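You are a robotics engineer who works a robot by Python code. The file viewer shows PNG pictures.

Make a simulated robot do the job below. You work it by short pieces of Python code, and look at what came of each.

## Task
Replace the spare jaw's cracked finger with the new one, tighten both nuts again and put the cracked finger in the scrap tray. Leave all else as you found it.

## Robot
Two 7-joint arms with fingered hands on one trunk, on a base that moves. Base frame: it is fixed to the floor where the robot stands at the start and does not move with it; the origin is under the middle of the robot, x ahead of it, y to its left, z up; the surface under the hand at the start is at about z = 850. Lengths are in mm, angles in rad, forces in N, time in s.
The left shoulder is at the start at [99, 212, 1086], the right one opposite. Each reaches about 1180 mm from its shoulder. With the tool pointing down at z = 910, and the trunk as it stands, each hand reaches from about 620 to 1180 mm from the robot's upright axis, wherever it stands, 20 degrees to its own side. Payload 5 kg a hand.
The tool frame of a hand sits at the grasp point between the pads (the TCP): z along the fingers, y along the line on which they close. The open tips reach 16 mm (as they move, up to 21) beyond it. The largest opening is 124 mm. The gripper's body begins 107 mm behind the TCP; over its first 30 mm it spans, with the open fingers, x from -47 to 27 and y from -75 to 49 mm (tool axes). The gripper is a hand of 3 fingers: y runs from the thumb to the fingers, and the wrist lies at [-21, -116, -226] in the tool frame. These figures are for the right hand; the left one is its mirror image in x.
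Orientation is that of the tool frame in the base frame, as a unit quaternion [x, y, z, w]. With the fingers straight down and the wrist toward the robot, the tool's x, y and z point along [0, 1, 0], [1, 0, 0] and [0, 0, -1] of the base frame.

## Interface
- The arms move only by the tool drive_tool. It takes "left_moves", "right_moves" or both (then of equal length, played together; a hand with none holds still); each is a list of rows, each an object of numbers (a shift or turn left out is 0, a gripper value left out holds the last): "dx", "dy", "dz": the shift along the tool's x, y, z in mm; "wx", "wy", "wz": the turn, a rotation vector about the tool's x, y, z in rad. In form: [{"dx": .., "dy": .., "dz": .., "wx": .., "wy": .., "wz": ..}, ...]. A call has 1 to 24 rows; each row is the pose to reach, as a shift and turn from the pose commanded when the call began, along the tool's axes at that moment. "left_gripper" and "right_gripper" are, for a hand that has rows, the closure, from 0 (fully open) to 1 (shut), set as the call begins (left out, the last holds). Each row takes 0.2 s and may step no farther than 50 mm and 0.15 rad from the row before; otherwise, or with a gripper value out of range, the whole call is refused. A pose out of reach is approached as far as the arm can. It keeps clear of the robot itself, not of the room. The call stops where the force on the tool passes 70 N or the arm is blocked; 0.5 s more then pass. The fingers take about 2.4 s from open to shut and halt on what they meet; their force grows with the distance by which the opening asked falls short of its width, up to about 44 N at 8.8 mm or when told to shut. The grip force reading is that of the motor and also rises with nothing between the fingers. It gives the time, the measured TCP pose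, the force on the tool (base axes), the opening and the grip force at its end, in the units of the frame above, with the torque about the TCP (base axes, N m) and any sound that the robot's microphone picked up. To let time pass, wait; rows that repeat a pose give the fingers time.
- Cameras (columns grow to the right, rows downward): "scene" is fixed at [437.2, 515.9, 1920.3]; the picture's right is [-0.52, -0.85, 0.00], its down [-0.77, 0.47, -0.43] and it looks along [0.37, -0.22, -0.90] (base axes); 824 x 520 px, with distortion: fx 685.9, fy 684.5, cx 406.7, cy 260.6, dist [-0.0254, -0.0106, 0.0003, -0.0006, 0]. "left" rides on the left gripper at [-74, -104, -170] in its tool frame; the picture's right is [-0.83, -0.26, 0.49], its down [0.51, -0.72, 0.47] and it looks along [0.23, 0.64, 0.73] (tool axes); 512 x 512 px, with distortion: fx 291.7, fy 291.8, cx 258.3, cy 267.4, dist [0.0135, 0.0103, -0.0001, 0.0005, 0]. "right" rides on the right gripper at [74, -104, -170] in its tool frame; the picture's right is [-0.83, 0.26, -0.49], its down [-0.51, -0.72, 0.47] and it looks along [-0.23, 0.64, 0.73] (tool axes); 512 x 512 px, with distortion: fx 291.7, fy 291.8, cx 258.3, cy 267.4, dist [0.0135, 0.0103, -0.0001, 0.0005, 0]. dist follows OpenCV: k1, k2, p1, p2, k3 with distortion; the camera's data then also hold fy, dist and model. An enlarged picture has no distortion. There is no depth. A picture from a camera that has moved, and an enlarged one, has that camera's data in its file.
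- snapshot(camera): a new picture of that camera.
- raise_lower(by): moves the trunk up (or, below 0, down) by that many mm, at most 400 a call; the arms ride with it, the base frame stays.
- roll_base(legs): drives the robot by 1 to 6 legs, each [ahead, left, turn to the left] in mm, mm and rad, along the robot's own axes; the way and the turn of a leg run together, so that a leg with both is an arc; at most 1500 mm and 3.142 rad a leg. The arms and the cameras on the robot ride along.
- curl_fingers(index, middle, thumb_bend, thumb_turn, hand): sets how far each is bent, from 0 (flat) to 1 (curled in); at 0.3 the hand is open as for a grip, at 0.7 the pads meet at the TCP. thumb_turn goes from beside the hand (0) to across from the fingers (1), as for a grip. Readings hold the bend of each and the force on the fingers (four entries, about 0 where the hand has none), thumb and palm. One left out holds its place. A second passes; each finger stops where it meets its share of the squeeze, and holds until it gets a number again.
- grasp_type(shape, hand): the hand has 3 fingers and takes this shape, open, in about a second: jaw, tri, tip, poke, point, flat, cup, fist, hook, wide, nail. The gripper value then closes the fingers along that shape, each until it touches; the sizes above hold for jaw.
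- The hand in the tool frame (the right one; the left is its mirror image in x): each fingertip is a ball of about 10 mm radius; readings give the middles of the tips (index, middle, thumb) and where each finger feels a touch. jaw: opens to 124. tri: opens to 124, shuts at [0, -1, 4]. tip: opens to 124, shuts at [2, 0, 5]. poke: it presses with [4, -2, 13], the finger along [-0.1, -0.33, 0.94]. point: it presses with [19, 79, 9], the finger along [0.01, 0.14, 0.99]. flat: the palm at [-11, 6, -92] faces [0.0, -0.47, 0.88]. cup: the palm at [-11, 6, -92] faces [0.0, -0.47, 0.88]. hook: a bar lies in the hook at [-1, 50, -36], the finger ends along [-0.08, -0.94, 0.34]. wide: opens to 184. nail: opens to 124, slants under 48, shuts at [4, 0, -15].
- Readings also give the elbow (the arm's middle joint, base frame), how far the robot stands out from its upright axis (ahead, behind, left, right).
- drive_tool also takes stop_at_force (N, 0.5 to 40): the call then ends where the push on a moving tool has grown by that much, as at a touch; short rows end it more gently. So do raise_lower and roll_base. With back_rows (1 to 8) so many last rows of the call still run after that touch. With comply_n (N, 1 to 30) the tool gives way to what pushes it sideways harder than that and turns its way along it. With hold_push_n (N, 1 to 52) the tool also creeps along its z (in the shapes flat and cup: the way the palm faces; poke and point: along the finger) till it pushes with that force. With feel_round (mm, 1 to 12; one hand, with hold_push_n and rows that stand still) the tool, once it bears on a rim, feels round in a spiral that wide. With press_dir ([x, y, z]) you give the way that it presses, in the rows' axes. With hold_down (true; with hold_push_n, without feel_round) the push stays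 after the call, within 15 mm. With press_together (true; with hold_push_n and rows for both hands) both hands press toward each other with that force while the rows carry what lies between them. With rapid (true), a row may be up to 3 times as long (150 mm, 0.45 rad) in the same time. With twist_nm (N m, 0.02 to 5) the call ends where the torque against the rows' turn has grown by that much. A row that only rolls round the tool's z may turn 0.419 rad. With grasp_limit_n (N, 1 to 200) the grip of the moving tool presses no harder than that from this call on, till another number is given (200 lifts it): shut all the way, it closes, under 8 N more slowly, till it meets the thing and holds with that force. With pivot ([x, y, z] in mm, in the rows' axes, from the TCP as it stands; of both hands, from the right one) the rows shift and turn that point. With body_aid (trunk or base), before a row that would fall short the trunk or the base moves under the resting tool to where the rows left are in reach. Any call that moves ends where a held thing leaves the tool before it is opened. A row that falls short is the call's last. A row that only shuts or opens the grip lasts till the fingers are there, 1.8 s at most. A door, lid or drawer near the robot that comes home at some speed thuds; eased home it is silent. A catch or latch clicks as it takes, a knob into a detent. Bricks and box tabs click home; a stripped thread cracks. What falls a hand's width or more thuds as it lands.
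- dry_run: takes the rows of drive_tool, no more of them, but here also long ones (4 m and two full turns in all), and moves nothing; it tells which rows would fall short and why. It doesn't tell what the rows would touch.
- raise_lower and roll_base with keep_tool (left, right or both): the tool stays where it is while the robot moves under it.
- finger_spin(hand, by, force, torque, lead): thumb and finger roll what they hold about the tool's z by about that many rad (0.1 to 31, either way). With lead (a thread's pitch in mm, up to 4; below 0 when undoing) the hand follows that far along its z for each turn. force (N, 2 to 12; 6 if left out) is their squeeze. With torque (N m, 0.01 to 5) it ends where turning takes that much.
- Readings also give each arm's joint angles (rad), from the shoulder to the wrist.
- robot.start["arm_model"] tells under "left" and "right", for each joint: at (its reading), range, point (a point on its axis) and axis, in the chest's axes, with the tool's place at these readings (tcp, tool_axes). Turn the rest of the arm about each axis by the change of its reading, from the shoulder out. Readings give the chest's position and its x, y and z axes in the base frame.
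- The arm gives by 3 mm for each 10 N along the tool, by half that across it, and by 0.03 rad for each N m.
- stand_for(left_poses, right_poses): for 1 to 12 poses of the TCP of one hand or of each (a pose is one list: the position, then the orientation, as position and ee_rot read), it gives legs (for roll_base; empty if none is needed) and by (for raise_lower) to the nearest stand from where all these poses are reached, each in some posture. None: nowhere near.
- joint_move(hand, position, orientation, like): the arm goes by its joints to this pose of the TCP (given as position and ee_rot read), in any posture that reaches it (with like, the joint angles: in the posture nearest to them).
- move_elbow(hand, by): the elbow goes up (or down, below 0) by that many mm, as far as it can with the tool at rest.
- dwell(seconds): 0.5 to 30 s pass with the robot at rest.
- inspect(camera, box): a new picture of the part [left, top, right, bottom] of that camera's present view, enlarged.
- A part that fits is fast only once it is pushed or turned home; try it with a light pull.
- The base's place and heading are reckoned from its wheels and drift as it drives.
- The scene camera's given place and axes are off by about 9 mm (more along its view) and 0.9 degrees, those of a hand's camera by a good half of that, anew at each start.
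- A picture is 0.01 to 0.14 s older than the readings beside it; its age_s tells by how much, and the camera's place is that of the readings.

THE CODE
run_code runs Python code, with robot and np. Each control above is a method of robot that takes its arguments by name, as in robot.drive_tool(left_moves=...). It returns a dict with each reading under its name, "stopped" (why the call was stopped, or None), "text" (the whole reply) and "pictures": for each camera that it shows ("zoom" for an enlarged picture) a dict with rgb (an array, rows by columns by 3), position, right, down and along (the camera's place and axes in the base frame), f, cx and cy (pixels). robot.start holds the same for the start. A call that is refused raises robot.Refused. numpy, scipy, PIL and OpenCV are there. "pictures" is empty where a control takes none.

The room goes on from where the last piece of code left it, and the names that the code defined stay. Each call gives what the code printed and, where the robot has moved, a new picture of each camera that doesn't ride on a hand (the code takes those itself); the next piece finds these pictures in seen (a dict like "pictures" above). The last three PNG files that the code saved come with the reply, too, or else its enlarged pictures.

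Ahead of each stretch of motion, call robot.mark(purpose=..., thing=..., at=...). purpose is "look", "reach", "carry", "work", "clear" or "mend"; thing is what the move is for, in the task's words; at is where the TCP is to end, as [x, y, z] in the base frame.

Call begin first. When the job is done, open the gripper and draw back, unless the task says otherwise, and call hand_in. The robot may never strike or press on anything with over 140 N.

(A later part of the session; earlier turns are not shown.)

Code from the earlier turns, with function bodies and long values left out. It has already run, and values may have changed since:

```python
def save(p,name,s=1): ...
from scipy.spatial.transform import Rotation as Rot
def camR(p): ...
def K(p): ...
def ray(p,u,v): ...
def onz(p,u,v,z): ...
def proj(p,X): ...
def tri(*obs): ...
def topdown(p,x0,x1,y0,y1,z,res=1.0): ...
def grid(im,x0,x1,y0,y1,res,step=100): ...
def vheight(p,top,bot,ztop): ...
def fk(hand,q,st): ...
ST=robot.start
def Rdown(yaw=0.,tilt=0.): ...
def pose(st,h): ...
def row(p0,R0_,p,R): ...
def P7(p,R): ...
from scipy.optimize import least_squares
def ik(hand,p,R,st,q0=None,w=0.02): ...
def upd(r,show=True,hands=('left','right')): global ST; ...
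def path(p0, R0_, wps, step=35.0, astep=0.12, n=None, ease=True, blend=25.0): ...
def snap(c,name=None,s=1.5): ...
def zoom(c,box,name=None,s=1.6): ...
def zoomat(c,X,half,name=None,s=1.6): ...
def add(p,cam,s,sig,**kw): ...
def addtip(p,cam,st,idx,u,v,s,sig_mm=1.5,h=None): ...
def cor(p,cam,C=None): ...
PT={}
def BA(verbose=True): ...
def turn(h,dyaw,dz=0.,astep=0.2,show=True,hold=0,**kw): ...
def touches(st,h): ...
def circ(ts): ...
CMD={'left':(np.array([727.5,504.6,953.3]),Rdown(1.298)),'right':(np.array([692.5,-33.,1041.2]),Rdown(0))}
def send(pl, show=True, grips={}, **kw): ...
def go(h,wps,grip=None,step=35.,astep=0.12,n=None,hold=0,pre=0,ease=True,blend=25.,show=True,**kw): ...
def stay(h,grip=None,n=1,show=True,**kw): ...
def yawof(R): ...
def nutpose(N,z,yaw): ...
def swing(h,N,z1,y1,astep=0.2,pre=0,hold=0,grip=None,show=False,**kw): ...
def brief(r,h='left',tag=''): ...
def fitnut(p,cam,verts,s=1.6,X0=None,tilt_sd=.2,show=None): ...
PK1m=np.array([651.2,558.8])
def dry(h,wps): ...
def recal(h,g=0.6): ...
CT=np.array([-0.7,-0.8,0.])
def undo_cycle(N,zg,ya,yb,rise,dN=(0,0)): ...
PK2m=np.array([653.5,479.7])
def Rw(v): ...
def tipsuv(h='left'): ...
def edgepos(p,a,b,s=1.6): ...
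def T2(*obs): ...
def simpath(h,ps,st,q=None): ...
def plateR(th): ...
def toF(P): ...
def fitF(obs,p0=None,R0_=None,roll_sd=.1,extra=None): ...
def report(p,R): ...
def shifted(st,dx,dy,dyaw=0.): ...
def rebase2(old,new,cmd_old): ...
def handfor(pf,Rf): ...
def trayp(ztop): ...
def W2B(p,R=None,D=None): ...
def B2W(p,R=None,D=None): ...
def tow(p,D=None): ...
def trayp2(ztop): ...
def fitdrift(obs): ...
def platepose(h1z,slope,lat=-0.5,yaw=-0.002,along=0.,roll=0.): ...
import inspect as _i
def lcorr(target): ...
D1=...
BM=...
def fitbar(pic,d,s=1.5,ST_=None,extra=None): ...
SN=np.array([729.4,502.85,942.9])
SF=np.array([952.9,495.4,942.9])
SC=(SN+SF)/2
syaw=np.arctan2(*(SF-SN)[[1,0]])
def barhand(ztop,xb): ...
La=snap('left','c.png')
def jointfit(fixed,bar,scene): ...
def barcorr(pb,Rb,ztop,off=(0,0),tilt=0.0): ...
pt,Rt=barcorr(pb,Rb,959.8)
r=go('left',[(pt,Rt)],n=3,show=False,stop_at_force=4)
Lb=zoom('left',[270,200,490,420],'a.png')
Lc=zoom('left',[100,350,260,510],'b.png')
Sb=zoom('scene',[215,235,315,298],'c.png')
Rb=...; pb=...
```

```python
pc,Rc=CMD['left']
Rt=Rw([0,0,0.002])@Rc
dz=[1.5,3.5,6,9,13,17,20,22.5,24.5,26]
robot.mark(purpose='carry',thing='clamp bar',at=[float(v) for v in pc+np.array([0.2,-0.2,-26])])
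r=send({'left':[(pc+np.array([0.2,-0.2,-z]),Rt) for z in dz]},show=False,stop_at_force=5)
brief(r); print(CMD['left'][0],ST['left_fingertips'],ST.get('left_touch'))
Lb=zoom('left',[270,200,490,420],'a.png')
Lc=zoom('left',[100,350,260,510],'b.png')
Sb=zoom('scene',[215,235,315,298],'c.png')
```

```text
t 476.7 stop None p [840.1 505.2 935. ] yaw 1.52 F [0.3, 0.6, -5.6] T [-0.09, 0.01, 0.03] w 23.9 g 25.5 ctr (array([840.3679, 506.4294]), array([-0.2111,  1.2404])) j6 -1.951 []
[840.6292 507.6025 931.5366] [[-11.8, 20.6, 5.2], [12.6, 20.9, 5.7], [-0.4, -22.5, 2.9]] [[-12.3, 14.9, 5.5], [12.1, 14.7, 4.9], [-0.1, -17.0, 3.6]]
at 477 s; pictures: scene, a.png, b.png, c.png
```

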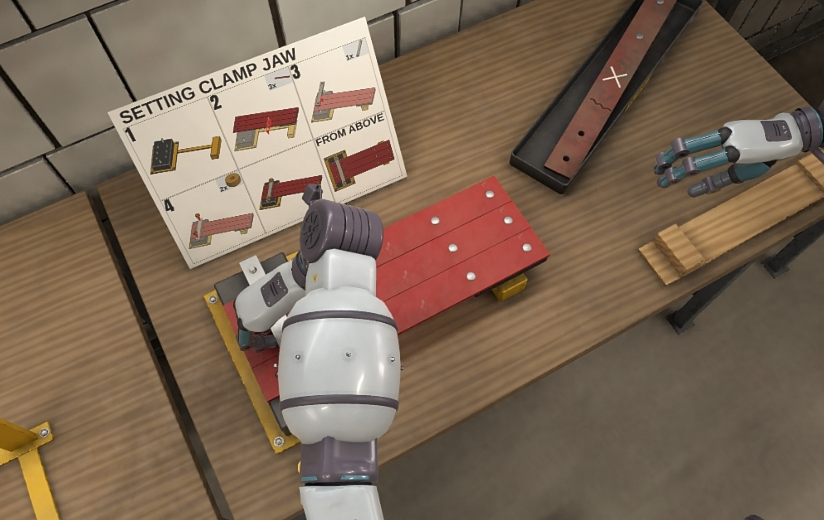

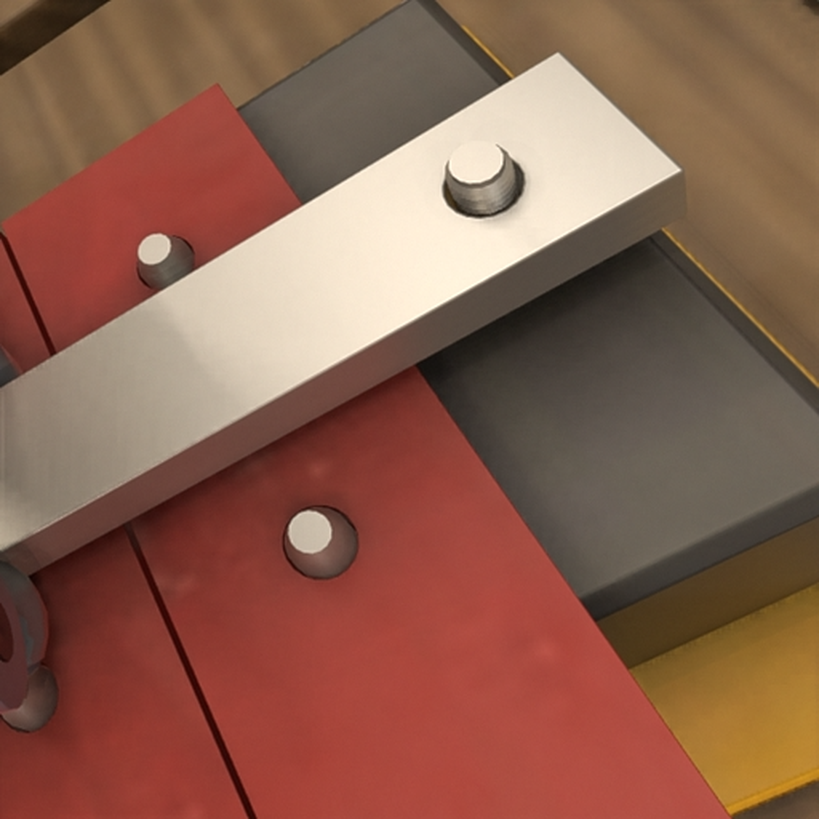

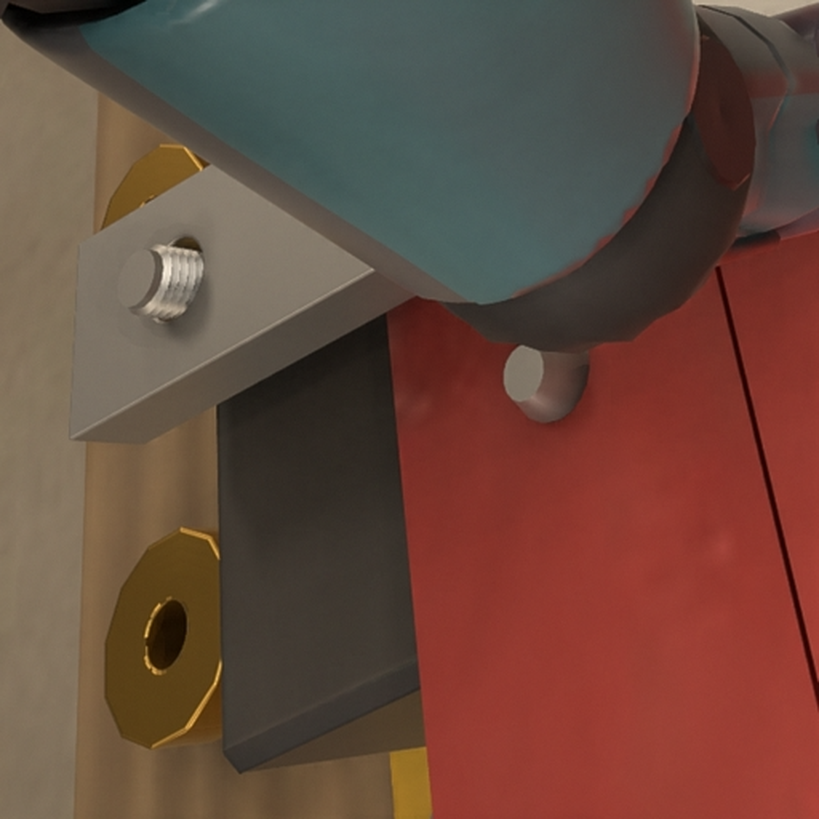

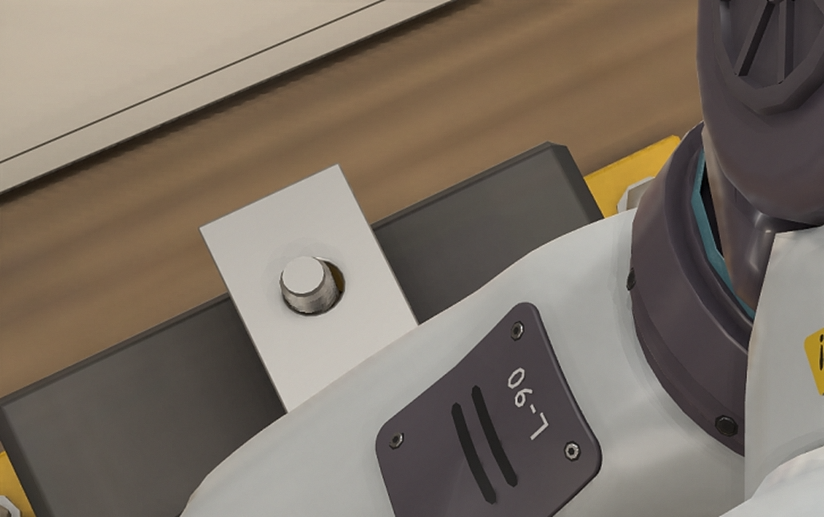

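```python
DRIFT=dict(piv=D1['piv'],t=np.array([-0.6,5.0,0]),yaw=0.008)
pc,Rc=CMD['left']
robot.mark(purpose='clear',thing='clamp bar',at=[float(v) for v in pc+np.array([0,0,45])])
r=send({'left':[(pc+np.array([0,0,z]),Rc) for z in [0.5,1,2,3]]},grips={'left':0.58},show=False)
brief(r); print(ST['left_fingertips'],ST.get('left_touch'))
Lb=zoom('left',[270,200,490,420],'a.png')
print(CT,PK1m,PK2m)
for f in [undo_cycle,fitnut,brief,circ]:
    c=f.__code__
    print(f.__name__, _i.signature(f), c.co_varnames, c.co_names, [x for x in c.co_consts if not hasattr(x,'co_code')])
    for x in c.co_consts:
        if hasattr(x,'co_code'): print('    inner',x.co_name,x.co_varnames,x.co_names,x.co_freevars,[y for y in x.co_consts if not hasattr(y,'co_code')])
```

```text
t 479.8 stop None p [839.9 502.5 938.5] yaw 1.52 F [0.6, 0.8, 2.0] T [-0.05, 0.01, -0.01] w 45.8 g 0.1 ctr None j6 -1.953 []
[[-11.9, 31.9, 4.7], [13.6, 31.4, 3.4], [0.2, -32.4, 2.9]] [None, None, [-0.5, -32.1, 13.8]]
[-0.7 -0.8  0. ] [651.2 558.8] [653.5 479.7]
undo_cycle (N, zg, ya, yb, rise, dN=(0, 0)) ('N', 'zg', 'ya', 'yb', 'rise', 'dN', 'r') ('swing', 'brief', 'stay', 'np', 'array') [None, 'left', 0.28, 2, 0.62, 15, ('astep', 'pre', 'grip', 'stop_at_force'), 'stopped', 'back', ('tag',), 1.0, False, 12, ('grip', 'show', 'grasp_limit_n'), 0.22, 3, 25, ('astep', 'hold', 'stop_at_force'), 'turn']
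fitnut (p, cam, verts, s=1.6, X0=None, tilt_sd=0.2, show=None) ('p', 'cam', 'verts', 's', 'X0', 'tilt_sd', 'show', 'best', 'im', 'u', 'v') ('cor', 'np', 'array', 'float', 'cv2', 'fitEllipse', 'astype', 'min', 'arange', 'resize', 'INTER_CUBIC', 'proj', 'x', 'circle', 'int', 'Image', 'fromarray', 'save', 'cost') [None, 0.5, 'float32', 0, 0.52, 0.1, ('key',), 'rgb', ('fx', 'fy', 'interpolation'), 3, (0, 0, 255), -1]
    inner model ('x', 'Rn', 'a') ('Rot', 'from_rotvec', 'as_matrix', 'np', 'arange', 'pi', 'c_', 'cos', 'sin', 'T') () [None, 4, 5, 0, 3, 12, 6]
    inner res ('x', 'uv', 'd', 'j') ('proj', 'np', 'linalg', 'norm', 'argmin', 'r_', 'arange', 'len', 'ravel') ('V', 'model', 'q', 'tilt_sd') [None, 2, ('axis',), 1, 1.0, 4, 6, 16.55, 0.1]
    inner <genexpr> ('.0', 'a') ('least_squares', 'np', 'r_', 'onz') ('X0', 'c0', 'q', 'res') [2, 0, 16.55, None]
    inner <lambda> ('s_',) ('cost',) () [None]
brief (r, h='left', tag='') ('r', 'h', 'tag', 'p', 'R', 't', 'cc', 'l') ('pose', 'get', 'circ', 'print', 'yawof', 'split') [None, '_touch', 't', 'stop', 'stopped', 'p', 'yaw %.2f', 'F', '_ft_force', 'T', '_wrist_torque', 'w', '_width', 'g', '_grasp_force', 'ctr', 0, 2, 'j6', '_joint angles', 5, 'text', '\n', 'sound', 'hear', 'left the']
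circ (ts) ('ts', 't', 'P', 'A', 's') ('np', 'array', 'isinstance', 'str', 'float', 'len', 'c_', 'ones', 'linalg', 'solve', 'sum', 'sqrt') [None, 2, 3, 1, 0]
at 480 s; pictures: scene, a.png
```

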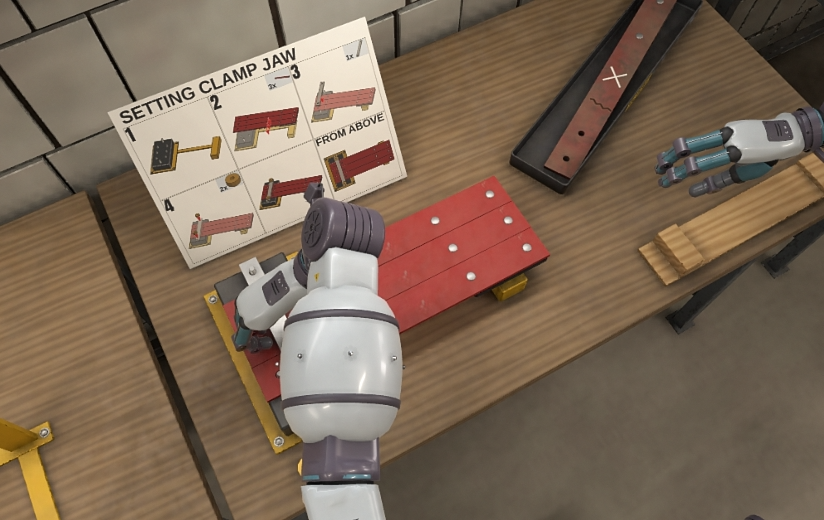

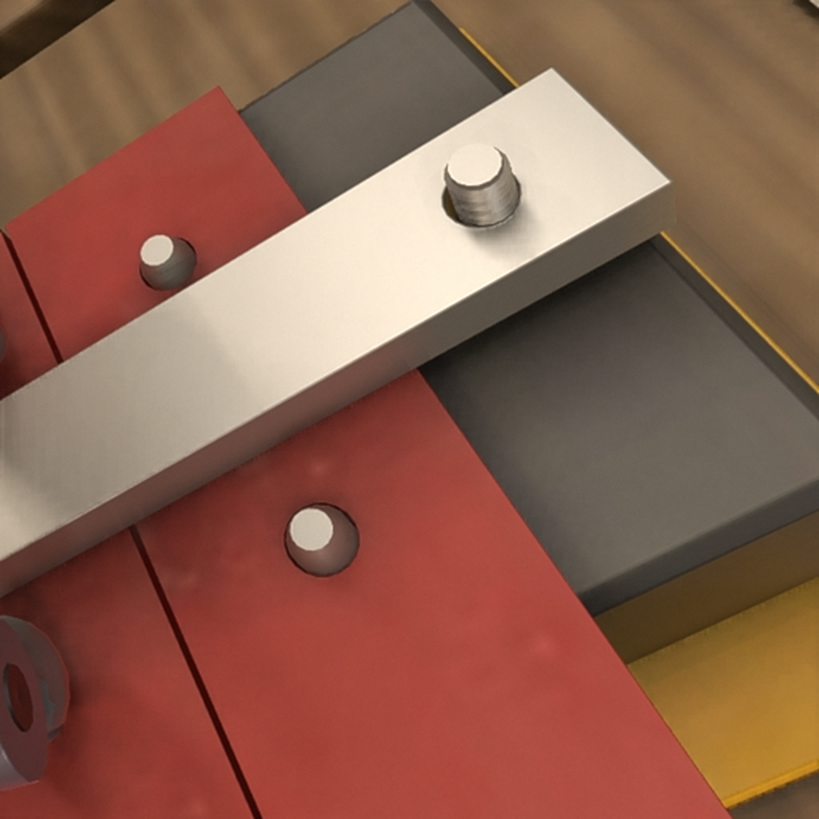

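```python
pc,Rc=CMD['left']
N1=W2B(np.array([651.2,558.8,0]),np.eye(3))[0][:2]; print(N1)
pN,RN_=nutpose(N1,908,1.15)
wps=[(pc+np.array([0,0,48]),Rc),(np.array([N1[0]+25,N1[1]-6,978]),Rdown(1.2)),(np.array([pN[0],pN[1],940]),RN_),(pN,RN_)]
print(dry('left',wps))
robot.mark(purpose='reach',thing='near nut',at=[float(v) for v in pN])
r=go('left',wps,grip=0.56,step=32,show=False)
brief(r); print(CMD['left'][0],ST['left_fingertips'])
La=snap('left','a.png')
Lb=zoomat('left',np.array([N1[0],N1[1],872.5]),60,'b.png')
```

```text
[648.5334 562.8413]
every row is in reach
left fingertips at the last pose, as now bent (base frame): [[674.0, 588.0, 904.0], [650.0, 597.0, 904.0], [634.0, 529.0, 905.0]]
 t 482.8 stop None p [649.  560.6 908.6] yaw 1.16 F [-0.1, -0.1, -0.3] T [-0.05, 0.01, 0.01] w 53.6 g 0.0 ctr None j6 -1.73 []
[648.2213 563.8575 908.    ] [[-11.9, 35.5, 4.7], [11.5, 37.1, 4.9], [0.2, -37.6, 3.8]]
at 483 s; pictures: scene, a.png, b.png
```

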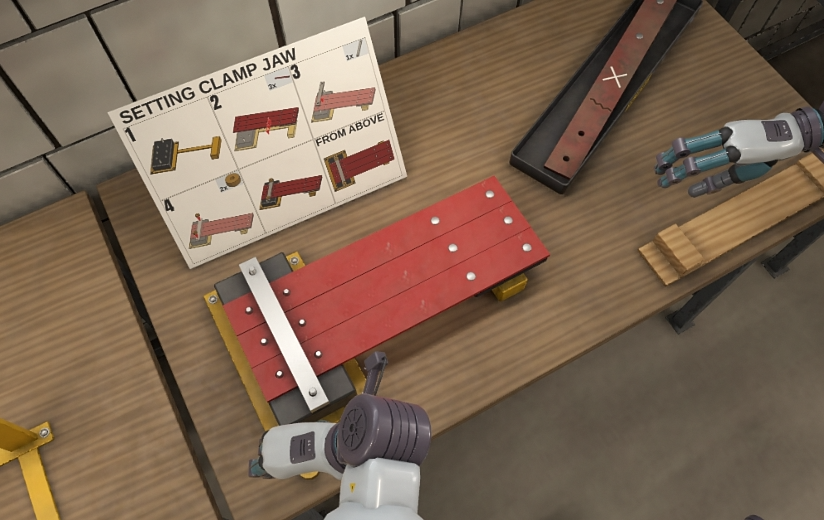

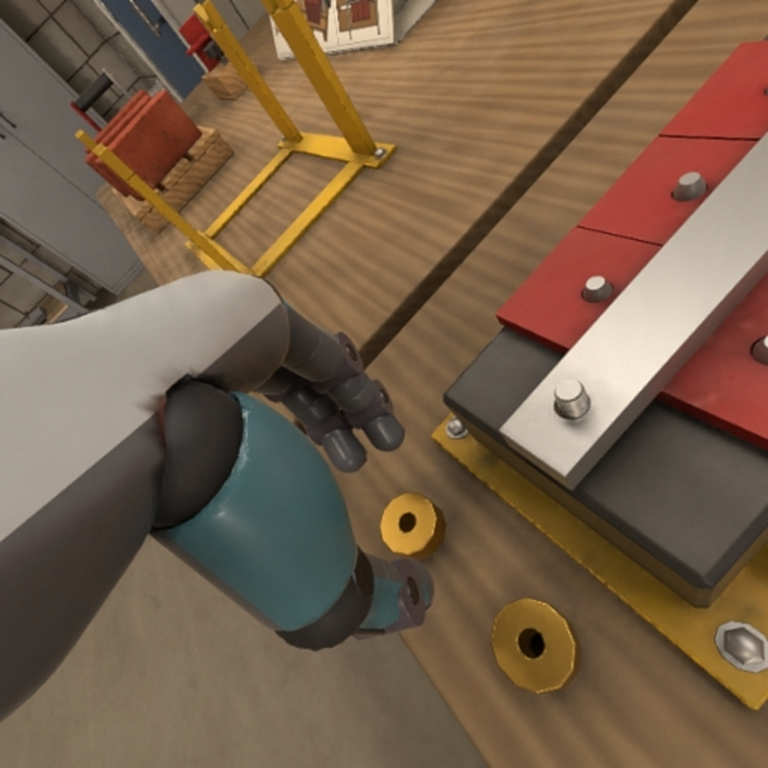

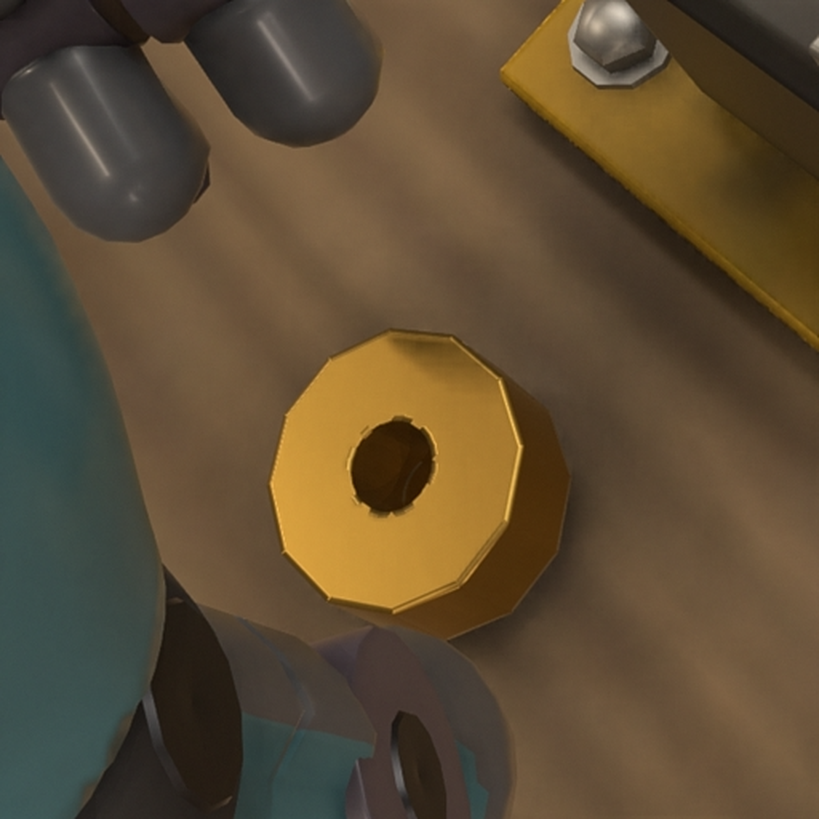

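```python
V=[(391,330),(453,336),(501,377),(521,446),(508,521),(459,585),(393,611),(328,599),(283,551),(270,484),(286,414),(330,358)]
o=fitnut(Lb,'left',V,X0=np.array([N1[0],N1[1],872.5]),tilt_sd=0.02)
print(o)
qb=cor(Lb,'left'); qa=cor(La,'left')
print('hole',onz(qb,392.5/1.6,466/1.6,872.5))
PV=np.array([onz(qb,u/1.6,v/1.6,872.5) for u,v in V]); c=PV.mean(0); print(c,np.linalg.norm(PV-c,axis=1).mean(),np.mod(np.arctan2(*(PV-c)[:,[1,0]].T),np.pi/6))
print('stud',onz(qa,568/1.5,391/1.5,942.9),W2B(SN,np.eye(3))[0])
print('nut2',onz(qa,531/1.5,643.5/1.5,872.5))
D4=fitdrift([(La,'left',1.5,{'studN':(568,391),'pC1':(595,283),'pB1':(690,179),'boltNL':(456,427),'boltNR':(742,645)})])
```

```text
(array([645.9077, 564.7541, 873.1557,  -0.2161,   0.0045,   0.0018,  16.55  ]), np.float64(1.866958446239069))
hole [645.8451 564.9172 872.5   ]
[645.831  565.0701 872.5   ] 16.62370809995407 [0.305  0.3054 0.3112 0.3038 0.3147 0.3031 0.3103 0.3045 0.2995 0.3086 0.3105 0.3116]
stud [725.3928 508.0219 942.9   ] [727.1785 507.5187 942.9   ]
nut2 [648.8239 485.2524 872.5   ]
drift [-2.5223  5.9653 -0.064   5.8123] res [-0.2 -0.5  0.1  0.  -0.4 -0.   0.8 -0.2 -0.1  0.5 -0. ]
at 483 s; pictures: none, as the robot has not moved
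```

```python
pm,_=pose(ST,'left'); OFF=CMD['left'][0]-pm; print(OFF)
N1c=np.array([645.9,564.85])+OFF[:2]
S1c=np.array([725.4,508.0])+OFF[:2]
N2c=np.array([648.8,485.25])+OFF[:2]
pN,RN_=nutpose(N1c,868.3,1.092)
robot.mark(purpose='reach',thing='near nut',at=[float(v) for v in pN])
r=go('left',[(pN+np.array([0,0,20]),RN_),(pN,RN_)],grip=0.6,n=6,blend=8,show=False,stop_at_force=None) if False else go('left',[(pN+np.array([0,0,20]),RN_),(pN,RN_)],grip=0.6,n=6,blend=8,show=False)
brief(r)
r=stay('left',1.0,n=1,show=False,grasp_limit_n=12)
brief(r); print(CMD['left'][0],ST['left_fingertips'],ST.get('left_touch'),ST['left_finger forces'])
Lb=zoomat('left',pose(ST,'left')[0],60,'b.png')
```

```text
[-0.7787  3.2575 -0.6   ]
 t 484.3 stop None p [646.7 566.5 867.7] yaw 1.09 F [0.2, -0.2, -0.4] T [0.0, -0.02, 0.03] w 48.9 g 0.1 ctr None j6 -1.62 []
 t 485.8 stop None p [646.6 566.3 867.9] yaw 1.09 F [0.0, 0.1, -0.1] T [0.0, 0.0, -0.03] w 22.5 g 12.1 ctr (array([647.9217, 564.8757]), array([-1.829, -0.656])) j6 -1.62 []
[644.8686 569.14   868.3   ] [[-11.8, 20.2, 5.3], [11.8, 20.4, 4.3], [-0.2, -24.6, 4.3]] [[-8.5, 14.3, 4.9], [6.9, 13.2, 4.8], [-0.8, -17.0, 3.1]] [4.7, 3.2, 0.0, 0.0, 8.6, 0.0]
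at 486 s; pictures: scene, b.png
```

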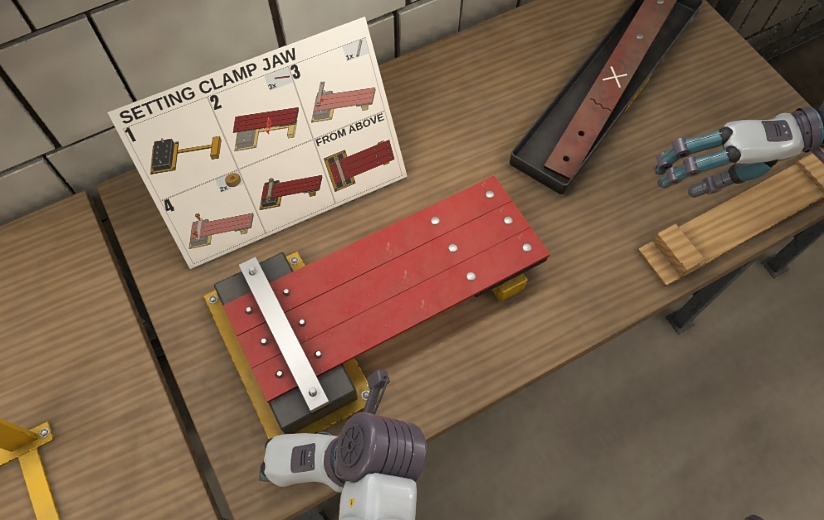

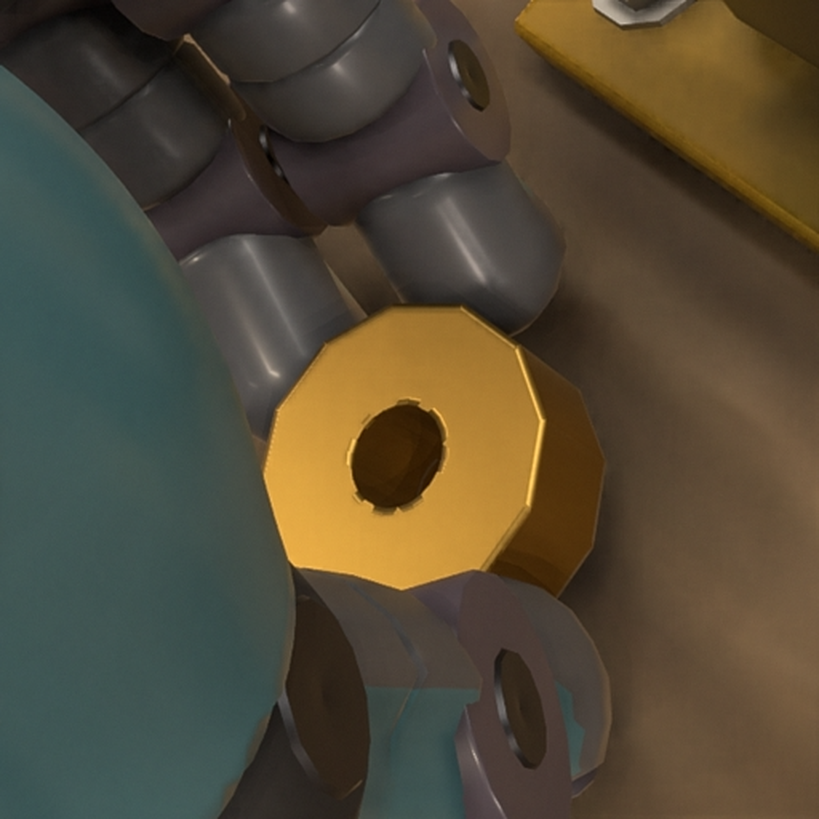

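```python
pc,Rc=CMD['left']
pS_,RS_=nutpose(S1c,966.5,1.2)
wps=[(pc+np.array([0,0,70]),Rc),(np.array([pc[0]+25,pc[1]-18,980]),Rdown(1.15)),(pS_+np.array([0,0,10]),RS_),(pS_,RS_)]
robot.mark(purpose='carry',thing='near nut',at=[float(v) for v in pS_])
r=go('left',wps,n=13,blend=25,show=False)
brief(r); print(CMD['left'][0],ST['left_fingertips'],ST.get('left_touch'),ST['left_finger forces'])
La=snap('left','a.png')
Lb=zoomat('left',pose(ST,'left')[0]+np.array([0,0,-15]),60,'b.png')
Sb=zoom('scene',[263,360,363,423],'c.png')
```

```text
t 489.1 stop None p [722.6 509.8 967.9] yaw 1.20 F [0.6, 0.3, -1.3] T [0.0, 0.03, 0.0] w 22.7 g 11.6 ctr (array([722.9066, 509.0435]), array([-0.5594, -0.5944])) j6 -1.899 []
[724.2587 512.2568 966.5   ] [[-12.9, 19.1, 5.1], [13.0, 18.4, 4.4], [-0.2, -24.6, 4.3]] [[-6.6, 14.2, 5.0], [8.0, 12.9, 4.1], [-2.1, -16.5, 4.4]] [6.3, 6.2, 0.1, 0.0, 11.5, 0.1]
at 489 s; pictures: scene, a.png, b.png, c.png
```

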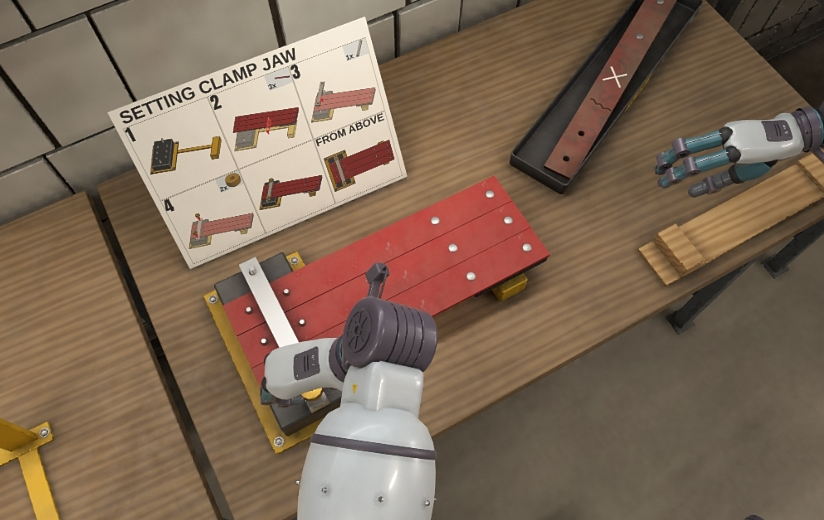

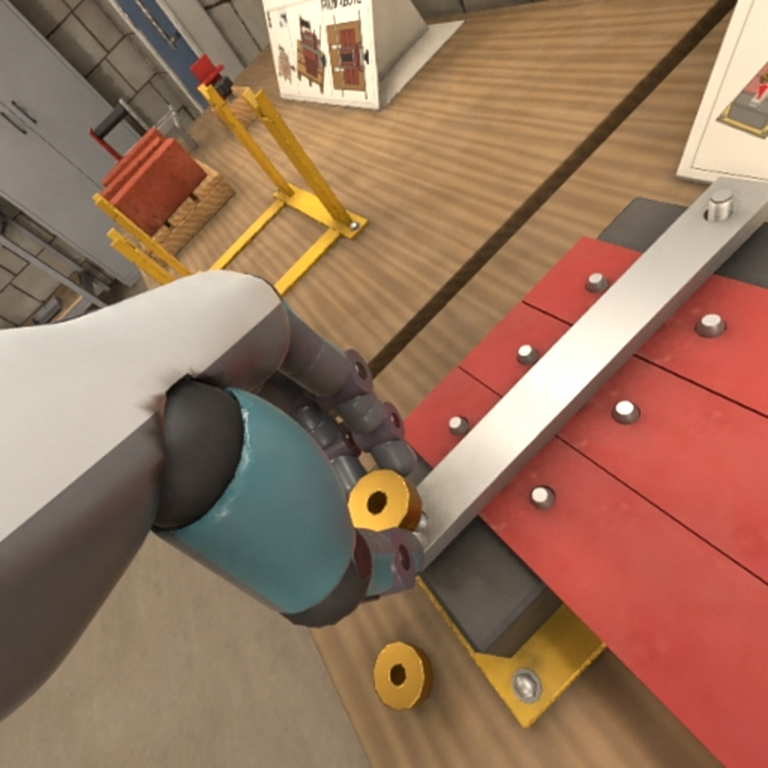

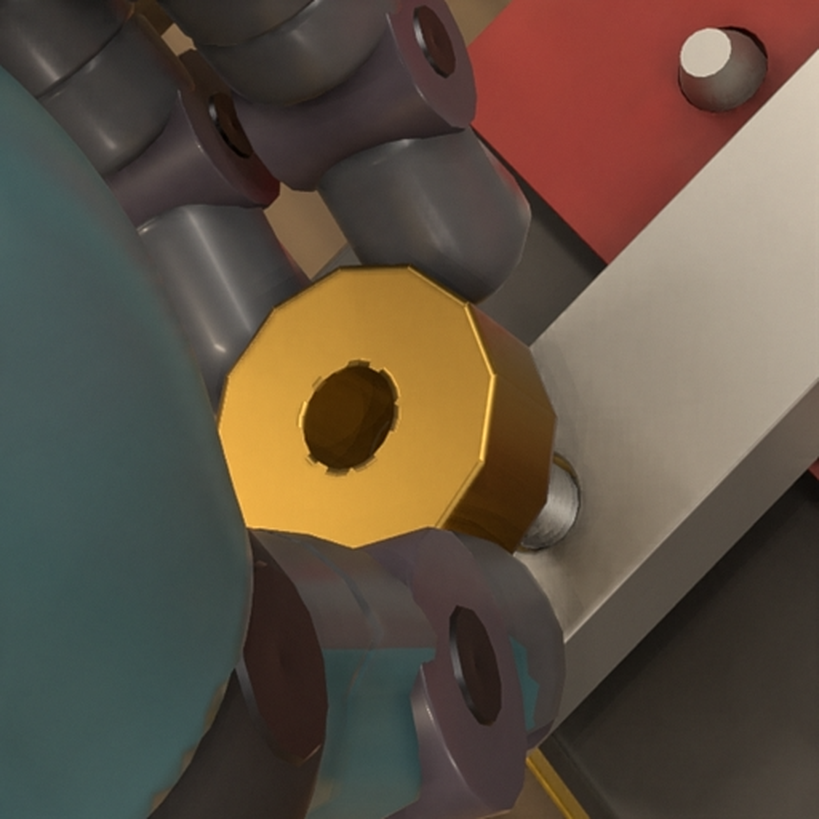

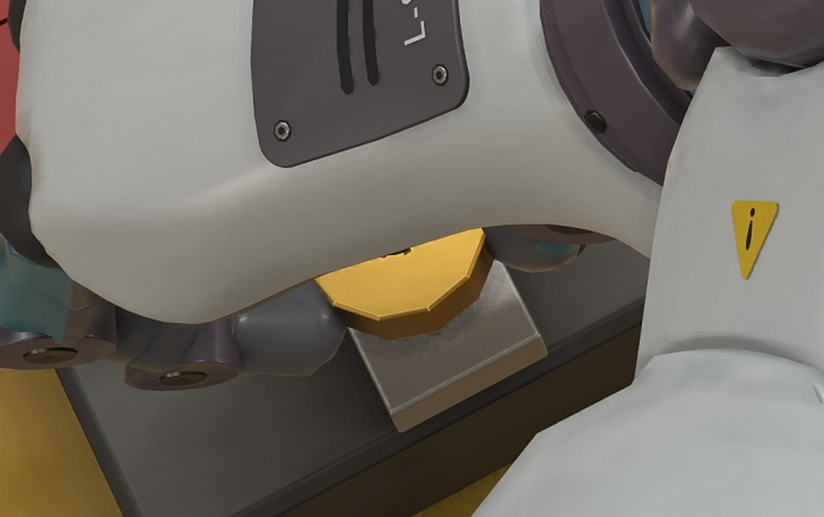

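```python
def nutfit2(fixed,nutobs,scene,S,z0,holes=[]):
    base={id(p):cor(tow(p),'left') for p,_,_ in fixed+nutobs+holes}
    qs=[(cor(p,'scene'),np.array(v,float)) for p,v in scene]
    ph,Rh=B2W(*pose(ST,'left'))
    def q_(p,x):
        R=Rw(x[3:6]); q=dict(base[id(p)]); q['position']=ph+R@(np.array(q['position'])-ph)+x[:3]
        for k in ('right','down','along'): q[k]=R@np.array(q[k])
        return q
    def model(x):
        a=x[11]+np.arange(12)*np.pi/6
        return np.array([S[0],S[1],z0])+x[6:9]+(Rw([x[9],x[10],0])@np.c_[16.55*np.cos(a),16.55*np.sin(a),0*a].T).T
    def near(q,M,V):
        uv=proj(q,M); j=np.linalg.norm(V[:,None]-uv[None],axis=2).argmin(1)
        return ((uv[j]-V)*np.linalg.norm(M[0]-q['position'])/q['f']).ravel()
    def res(x):
        out=[]
        for p,s,d in fixed:
            q=q_(p,x); X=np.array([PT[k] for k in d]); dist=np.linalg.norm(X-q['position'],axis=1)
            out.append(((proj(q,X)-np.array(list(d.values()))/s)*(dist/q['f'])[:,None]/0.4).ravel())
        M=model(x)
        for p,s,V in nutobs: out.append(near(q_(p,x),M,np.array(V,float)/s)/0.2)
        for p,s,uv in holes:
            q=q_(p,x); c=M.mean(0); out.append((proj(q,c).ravel()-np.array(uv)/s)*np.linalg.norm(c-q['position'])/q['f']/0.15)
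        for q,V in qs: out.append(near(q,M,V)/0.4)
        out.append(np.r_[x[:3]/2.0,x[3:6]/0.005,x[9:11]/0.04,(x[8]-x[2])/0.7])
        return np.concatenate(out)
    best=min((least_squares(res,np.r_[np.zeros(11),a],max_nfev=15) for a in (0,0.17,0.35)),key=lambda s:s.cost); x=best.x
    c=model(x).mean(0); ax=Rw([x[9],x[10],0])[:,2]
    print('cam',x[:6].round(3),'cost',round(best.cost,1),'res',best.fun.round(1))
    print('top',c,'tilt',x[9:11],'bottom-stud',c-22*ax-S,'in tool',Rh.T@Rw(x[3:6]).T@(c-ph-x[:3]))
    return c,ax,x
c,ax,xn=nutfit2([(La,1.5,{'pC1':(455,422),'pC2':(539,494),'pB1':(523,351),'pB2':(623,408),'pA1':(594,279),'pA2':(709,320),'studF':(722,195),'boltNR':(526,685)}),(Lb,1.6,{'pC1':(705,52)})],
  [(Lb,1.6,[(340,268),(408,266),(468,303),(493,376),(483,459),(274,309),(227,376)])],
  [(Sb,[(333,306),(380,318),(430,310),(468,277),(484,233)])],SN,pose(ST,'left')[0][2]+4.8,holes=[(Lb,1.6,(350,417))])
```

```text
cam [ 0.361  0.05   0.257 -0.008 -0.007 -0.003] cost 30.2 res [-0.1 -0.1  1.1  0.6  2.3 -1.1  1.6 -0.8  0.9 -1.8  0.7 -0.3 -2.2  0.7 -1.3  1.1 -0.  -0.4 -0.4  0.3  0.6 -0.1 -1.   0.2  0.5 -0.8 -0.4  1.  -0.1 -0.1  0.2
  0.2 -1.  -0.3  0.3 -1.6 -0.3  0.1 -0.7 -0.6 -0.2 -0.2  0.8 -1.1  0.2  0.   0.1 -1.6 -1.4 -0.5 -0.1 -0.1 -4.6]
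top [726.2772 504.4674 969.7419] tilt [-0.0033 -0.004 ] bottom-stud [-3.0344  1.5445  4.8422] in tool [-1.2992 -0.2998 -1.5679]
at 489 s; pictures: none, as the robot has not moved
```

```python
S1c=S1c+np.array([2.8,-1.2])
pc,Rc=CMD['left']
pS_,RS_=nutpose(S1c,966.5,1.2)
rows=[(pc+(pS_-pc)*0.6+np.array([0,0,-0.5]),RS_),(pS_+np.array([0,0,-1.5]),RS_)]+[(pS_+np.array([0,0,-z]),RS_) for z in (3,4.5,6,7.5,9,10.5,12)]
robot.mark(purpose='carry',thing='near nut',at=[float(v) for v in rows[-1][0]])
r=send({'left':rows},show=False,stop_at_force=2.5)
brief(r); print(CMD['left'][0],ST['left_fingertips'],ST.get('left_touch'),ST['left_finger forces'])
La=snap('left','a.png')
Lb=zoomat('left',pose(ST,'left')[0]+np.array([0,0,-15]),60,'b.png')
Sb=zoom('scene',[263,360,363,423],'c.png')
```

```text
t 491.4 stop stopped in row 9 (left hand): the force on the tool changed by as much as was asked; the commanded pose now lies on the row's line, as far along as the tool got p [727.3 508.  959. ] yaw 1.20 F [0.8, -0.2, 0.6] T [0.02, 0.0, -0.01] w 22.8 g 12.3 ctr (array([727.7724, 508.3045]), array([-0.3303,  0.4547])) j6 -1.887 []
[727.3 508.  959. ] [[-12.9, 19.1, 5.1], [12.9, 19.4, 4.1], [-0.2, -24.6, 4.3]] [[-8.6, 14.1, 4.9], [9.4, 13.1, 4.4], [-0.5, -15.5, 4.2]] [6.8, 6.9, 0.0, 0.1, 12.0, 0.0]
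at 491 s; pictures: scene, a.png, b.png, c.png
```

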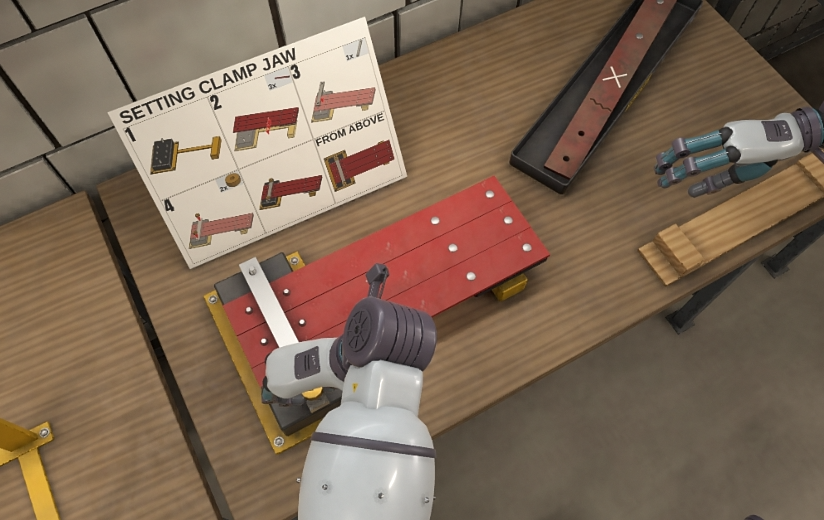

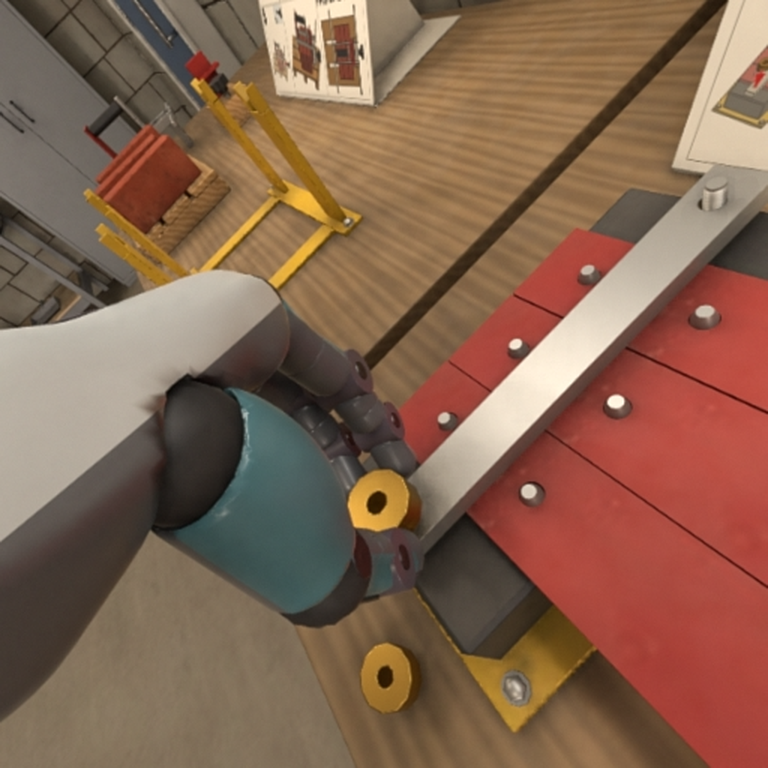

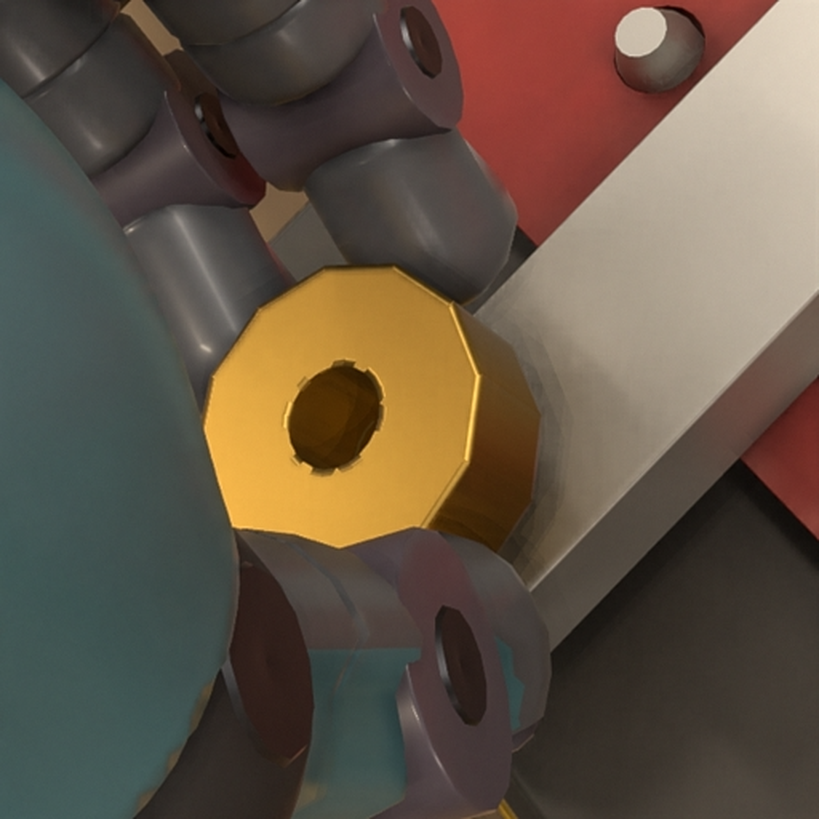

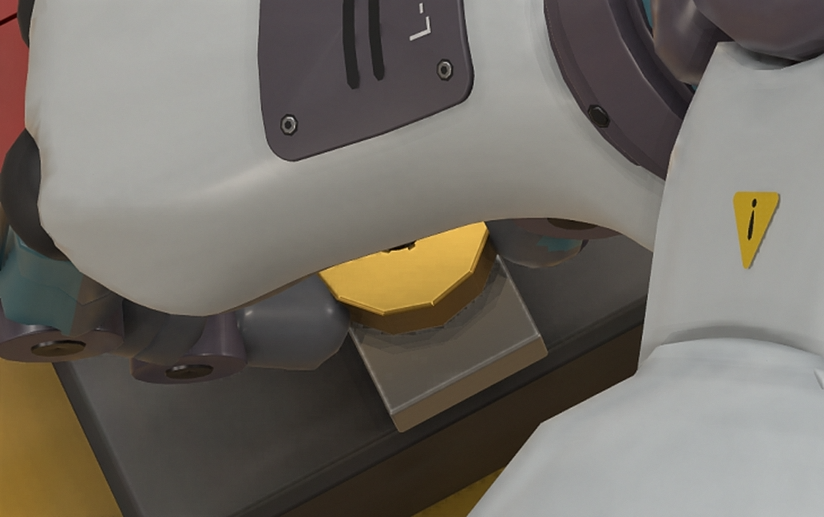

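```python
c,ax,xn=nutfit2([(La,1.5,{'pC1':(444,419),'pC2':(528,491.5),'pB1':(514,345),'pB2':(614,402),'pA1':(586,271),'pA2':(703,311.5),'studF':(715,182),'boltNR':(516,688)}),(Lb,1.6,{'pC1':(640,31)})],
  [(Lb,1.6,[(325,268),(393,266),(453,303),(478,376),(468,459),(259,309),(212,376),(204,428)][:7])],
  [(Sb,[(337,301),(385,314),(434,306),(473,272),(488,230)])],SN,pose(ST,'left')[0][2]+3.5,holes=[(Lb,1.6,(335.5,417))])
print(ST['text'])
```

```text
cam [ 0.637 -0.84  -0.591 -0.001 -0.002 -0.004] cost 19.0 res [-0.2 -1.5  0.4 -0.3  1.3 -0.9  1.5 -0.8  0.8 -1.5  0.  -1.  -0.8  1.6 -1.   0.6  0.3  0.5 -0.5  0.5  0.3  0.1 -1.1  0.4  0.5 -0.7 -0.1  0.9 -0.1  0.   0.6
  0.3 -0.8 -0.3  0.5 -1.4 -0.7 -0.2 -0.8 -0.8 -1.   0.3  0.4 -1.2  0.3 -0.4 -0.3 -0.3 -0.4 -0.8  0.4 -0.1 -2.9]
top [729.446  503.4396 959.8773] tilt [ 0.0153 -0.0032] bottom-stud [ 0.1172  0.9255 -5.02  ] in tool [ 1.0106  0.6169 -1.4729]
t: 491.4
left_position: [727.3, 508.0, 959.0]
left_ee_rot: [0.184, 0.983, 0.001, 0.002]
left_ft_force: [0.8, -0.2, 0.6]
left_wrist_torque: [0.02, 0.0, -0.01]
left_width: 22.8
left_grasp_force: 12.3
left_shape: tri
left_bend: [0.64, 0.64, 0.61, 1.0]
left_finger forces: [6.8, 6.9, 0.0, 0.1, 12.0, 0.0]
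left_fingertips: [[-12.9, 19.1, 5.1], [12.9, 19.4, 4.1], [-0.2, -24.6, 4.3]]
left_touch: [[-8.6, 14.1, 4.9], [9.4, 13.1, 4.4], [-0.5, -15.5, 4.2]]
left_joint angles: [2.142, 1.204, -1.351, 1.871, 0.956, -1.887, 1.703]
left_elbow: [300.3, 646.3, 1103.7]
right_position: [704.2, -132.4, 1027.8]
right_ee_rot: [0.189, 0.924, 0.322, 0.079]
right_ft_force: [0.4, 0.9, 0.6]
right_wrist_torque: [0.01, 0.0, -0.01]
right_width: 67.9
right_grasp_force: 0.0
right_shape: jaw
right_bend: [0.48, 0.48, 0.49, 1.0]
right_finger forces: [0.0, 0.0, 0.0, 0.1, 0.1, 0.0]
right_fingertips: [[8.1, 44.1, 5.3], [-16.1, 44.0, 5.6], [-0.3, -45.8, 3.0]]
right_joint angles: [2.126, 1.215, -1.443, 2.021, 2.395, -0.473, -0.866]
right_elbow: [298.8, -646.0, 1099.7]
left joints allow a turn about the tool's z of: [4.363, -1.571]
trunk travel left (down, up): [-295.0, 268.0]
robot x, y, heading: [-1.0, 5.6, -0.0]
stands out: [772.0, 294.0, 730.0, 731.0]
chest position: [81.3, 3.2, 1117.6]
chest axes: [[0.8173, 0.0014, -0.5762], [-0.0017, 1.0, 0.0], [0.5762, 0.001, 0.8173]]
stops so far: 1, the hardest at 77 N
stopped in row 9 (left hand): the force on the tool changed by as much as was asked; the commanded pose now lies on the row's line, as far along as the tool got
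at 491 s; pictures: none, as the robot has not moved
```

```python
CT=np.array([-0.4,-0.4,0.])
pc,Rc=CMD['left']
NA=(pc+Rc@CT)[:2]; zA=pc[2]; print(NA,zA)
robot.mark(purpose='work',thing='near nut',at=[float(NA[0]),float(NA[1]),950.5])
zA-=1.3
r=swing('left',NA,zA,-1.85,astep=0.22,hold=2,twist_nm=0.25,stop_at_force=20)
brief(r); print(CMD['left'][0],ST['left_fingertips'],ST.get('left_touch'),ST['left_finger forces'])
Lb=zoomat('left',pose(ST,'left')[0]+np.array([0,0,-15]),60,'b.png')
Sb=zoom('scene',[263,360,363,423],'c.png')
```

```text
[727.5282 507.4824] 959.0
 t 495.0 stop None p [727.1 506.9 957.9] yaw -1.85 F [-4.6, 1.3, 1.5] T [-0.03, 0.05, 0.03] w 21.1 g 12.3 ctr (array([726.2393, 506.7106]), array([-0.7744,  0.4206])) j6 -1.848 []
[727.8025 506.9877 957.7   ] [[-12.9, 19.1, 5.1], [11.8, 19.1, 4.5], [-0.4, -23.7, 3.5]] [[-8.5, 14.3, 4.9], [7.3, 14.1, 4.8], [-2.2, -15.4, 3.1]] [9.8, 7.5, 0.0, 0.0, 12.2, 0.1]
at 495 s; pictures: scene, b.png, c.png
```

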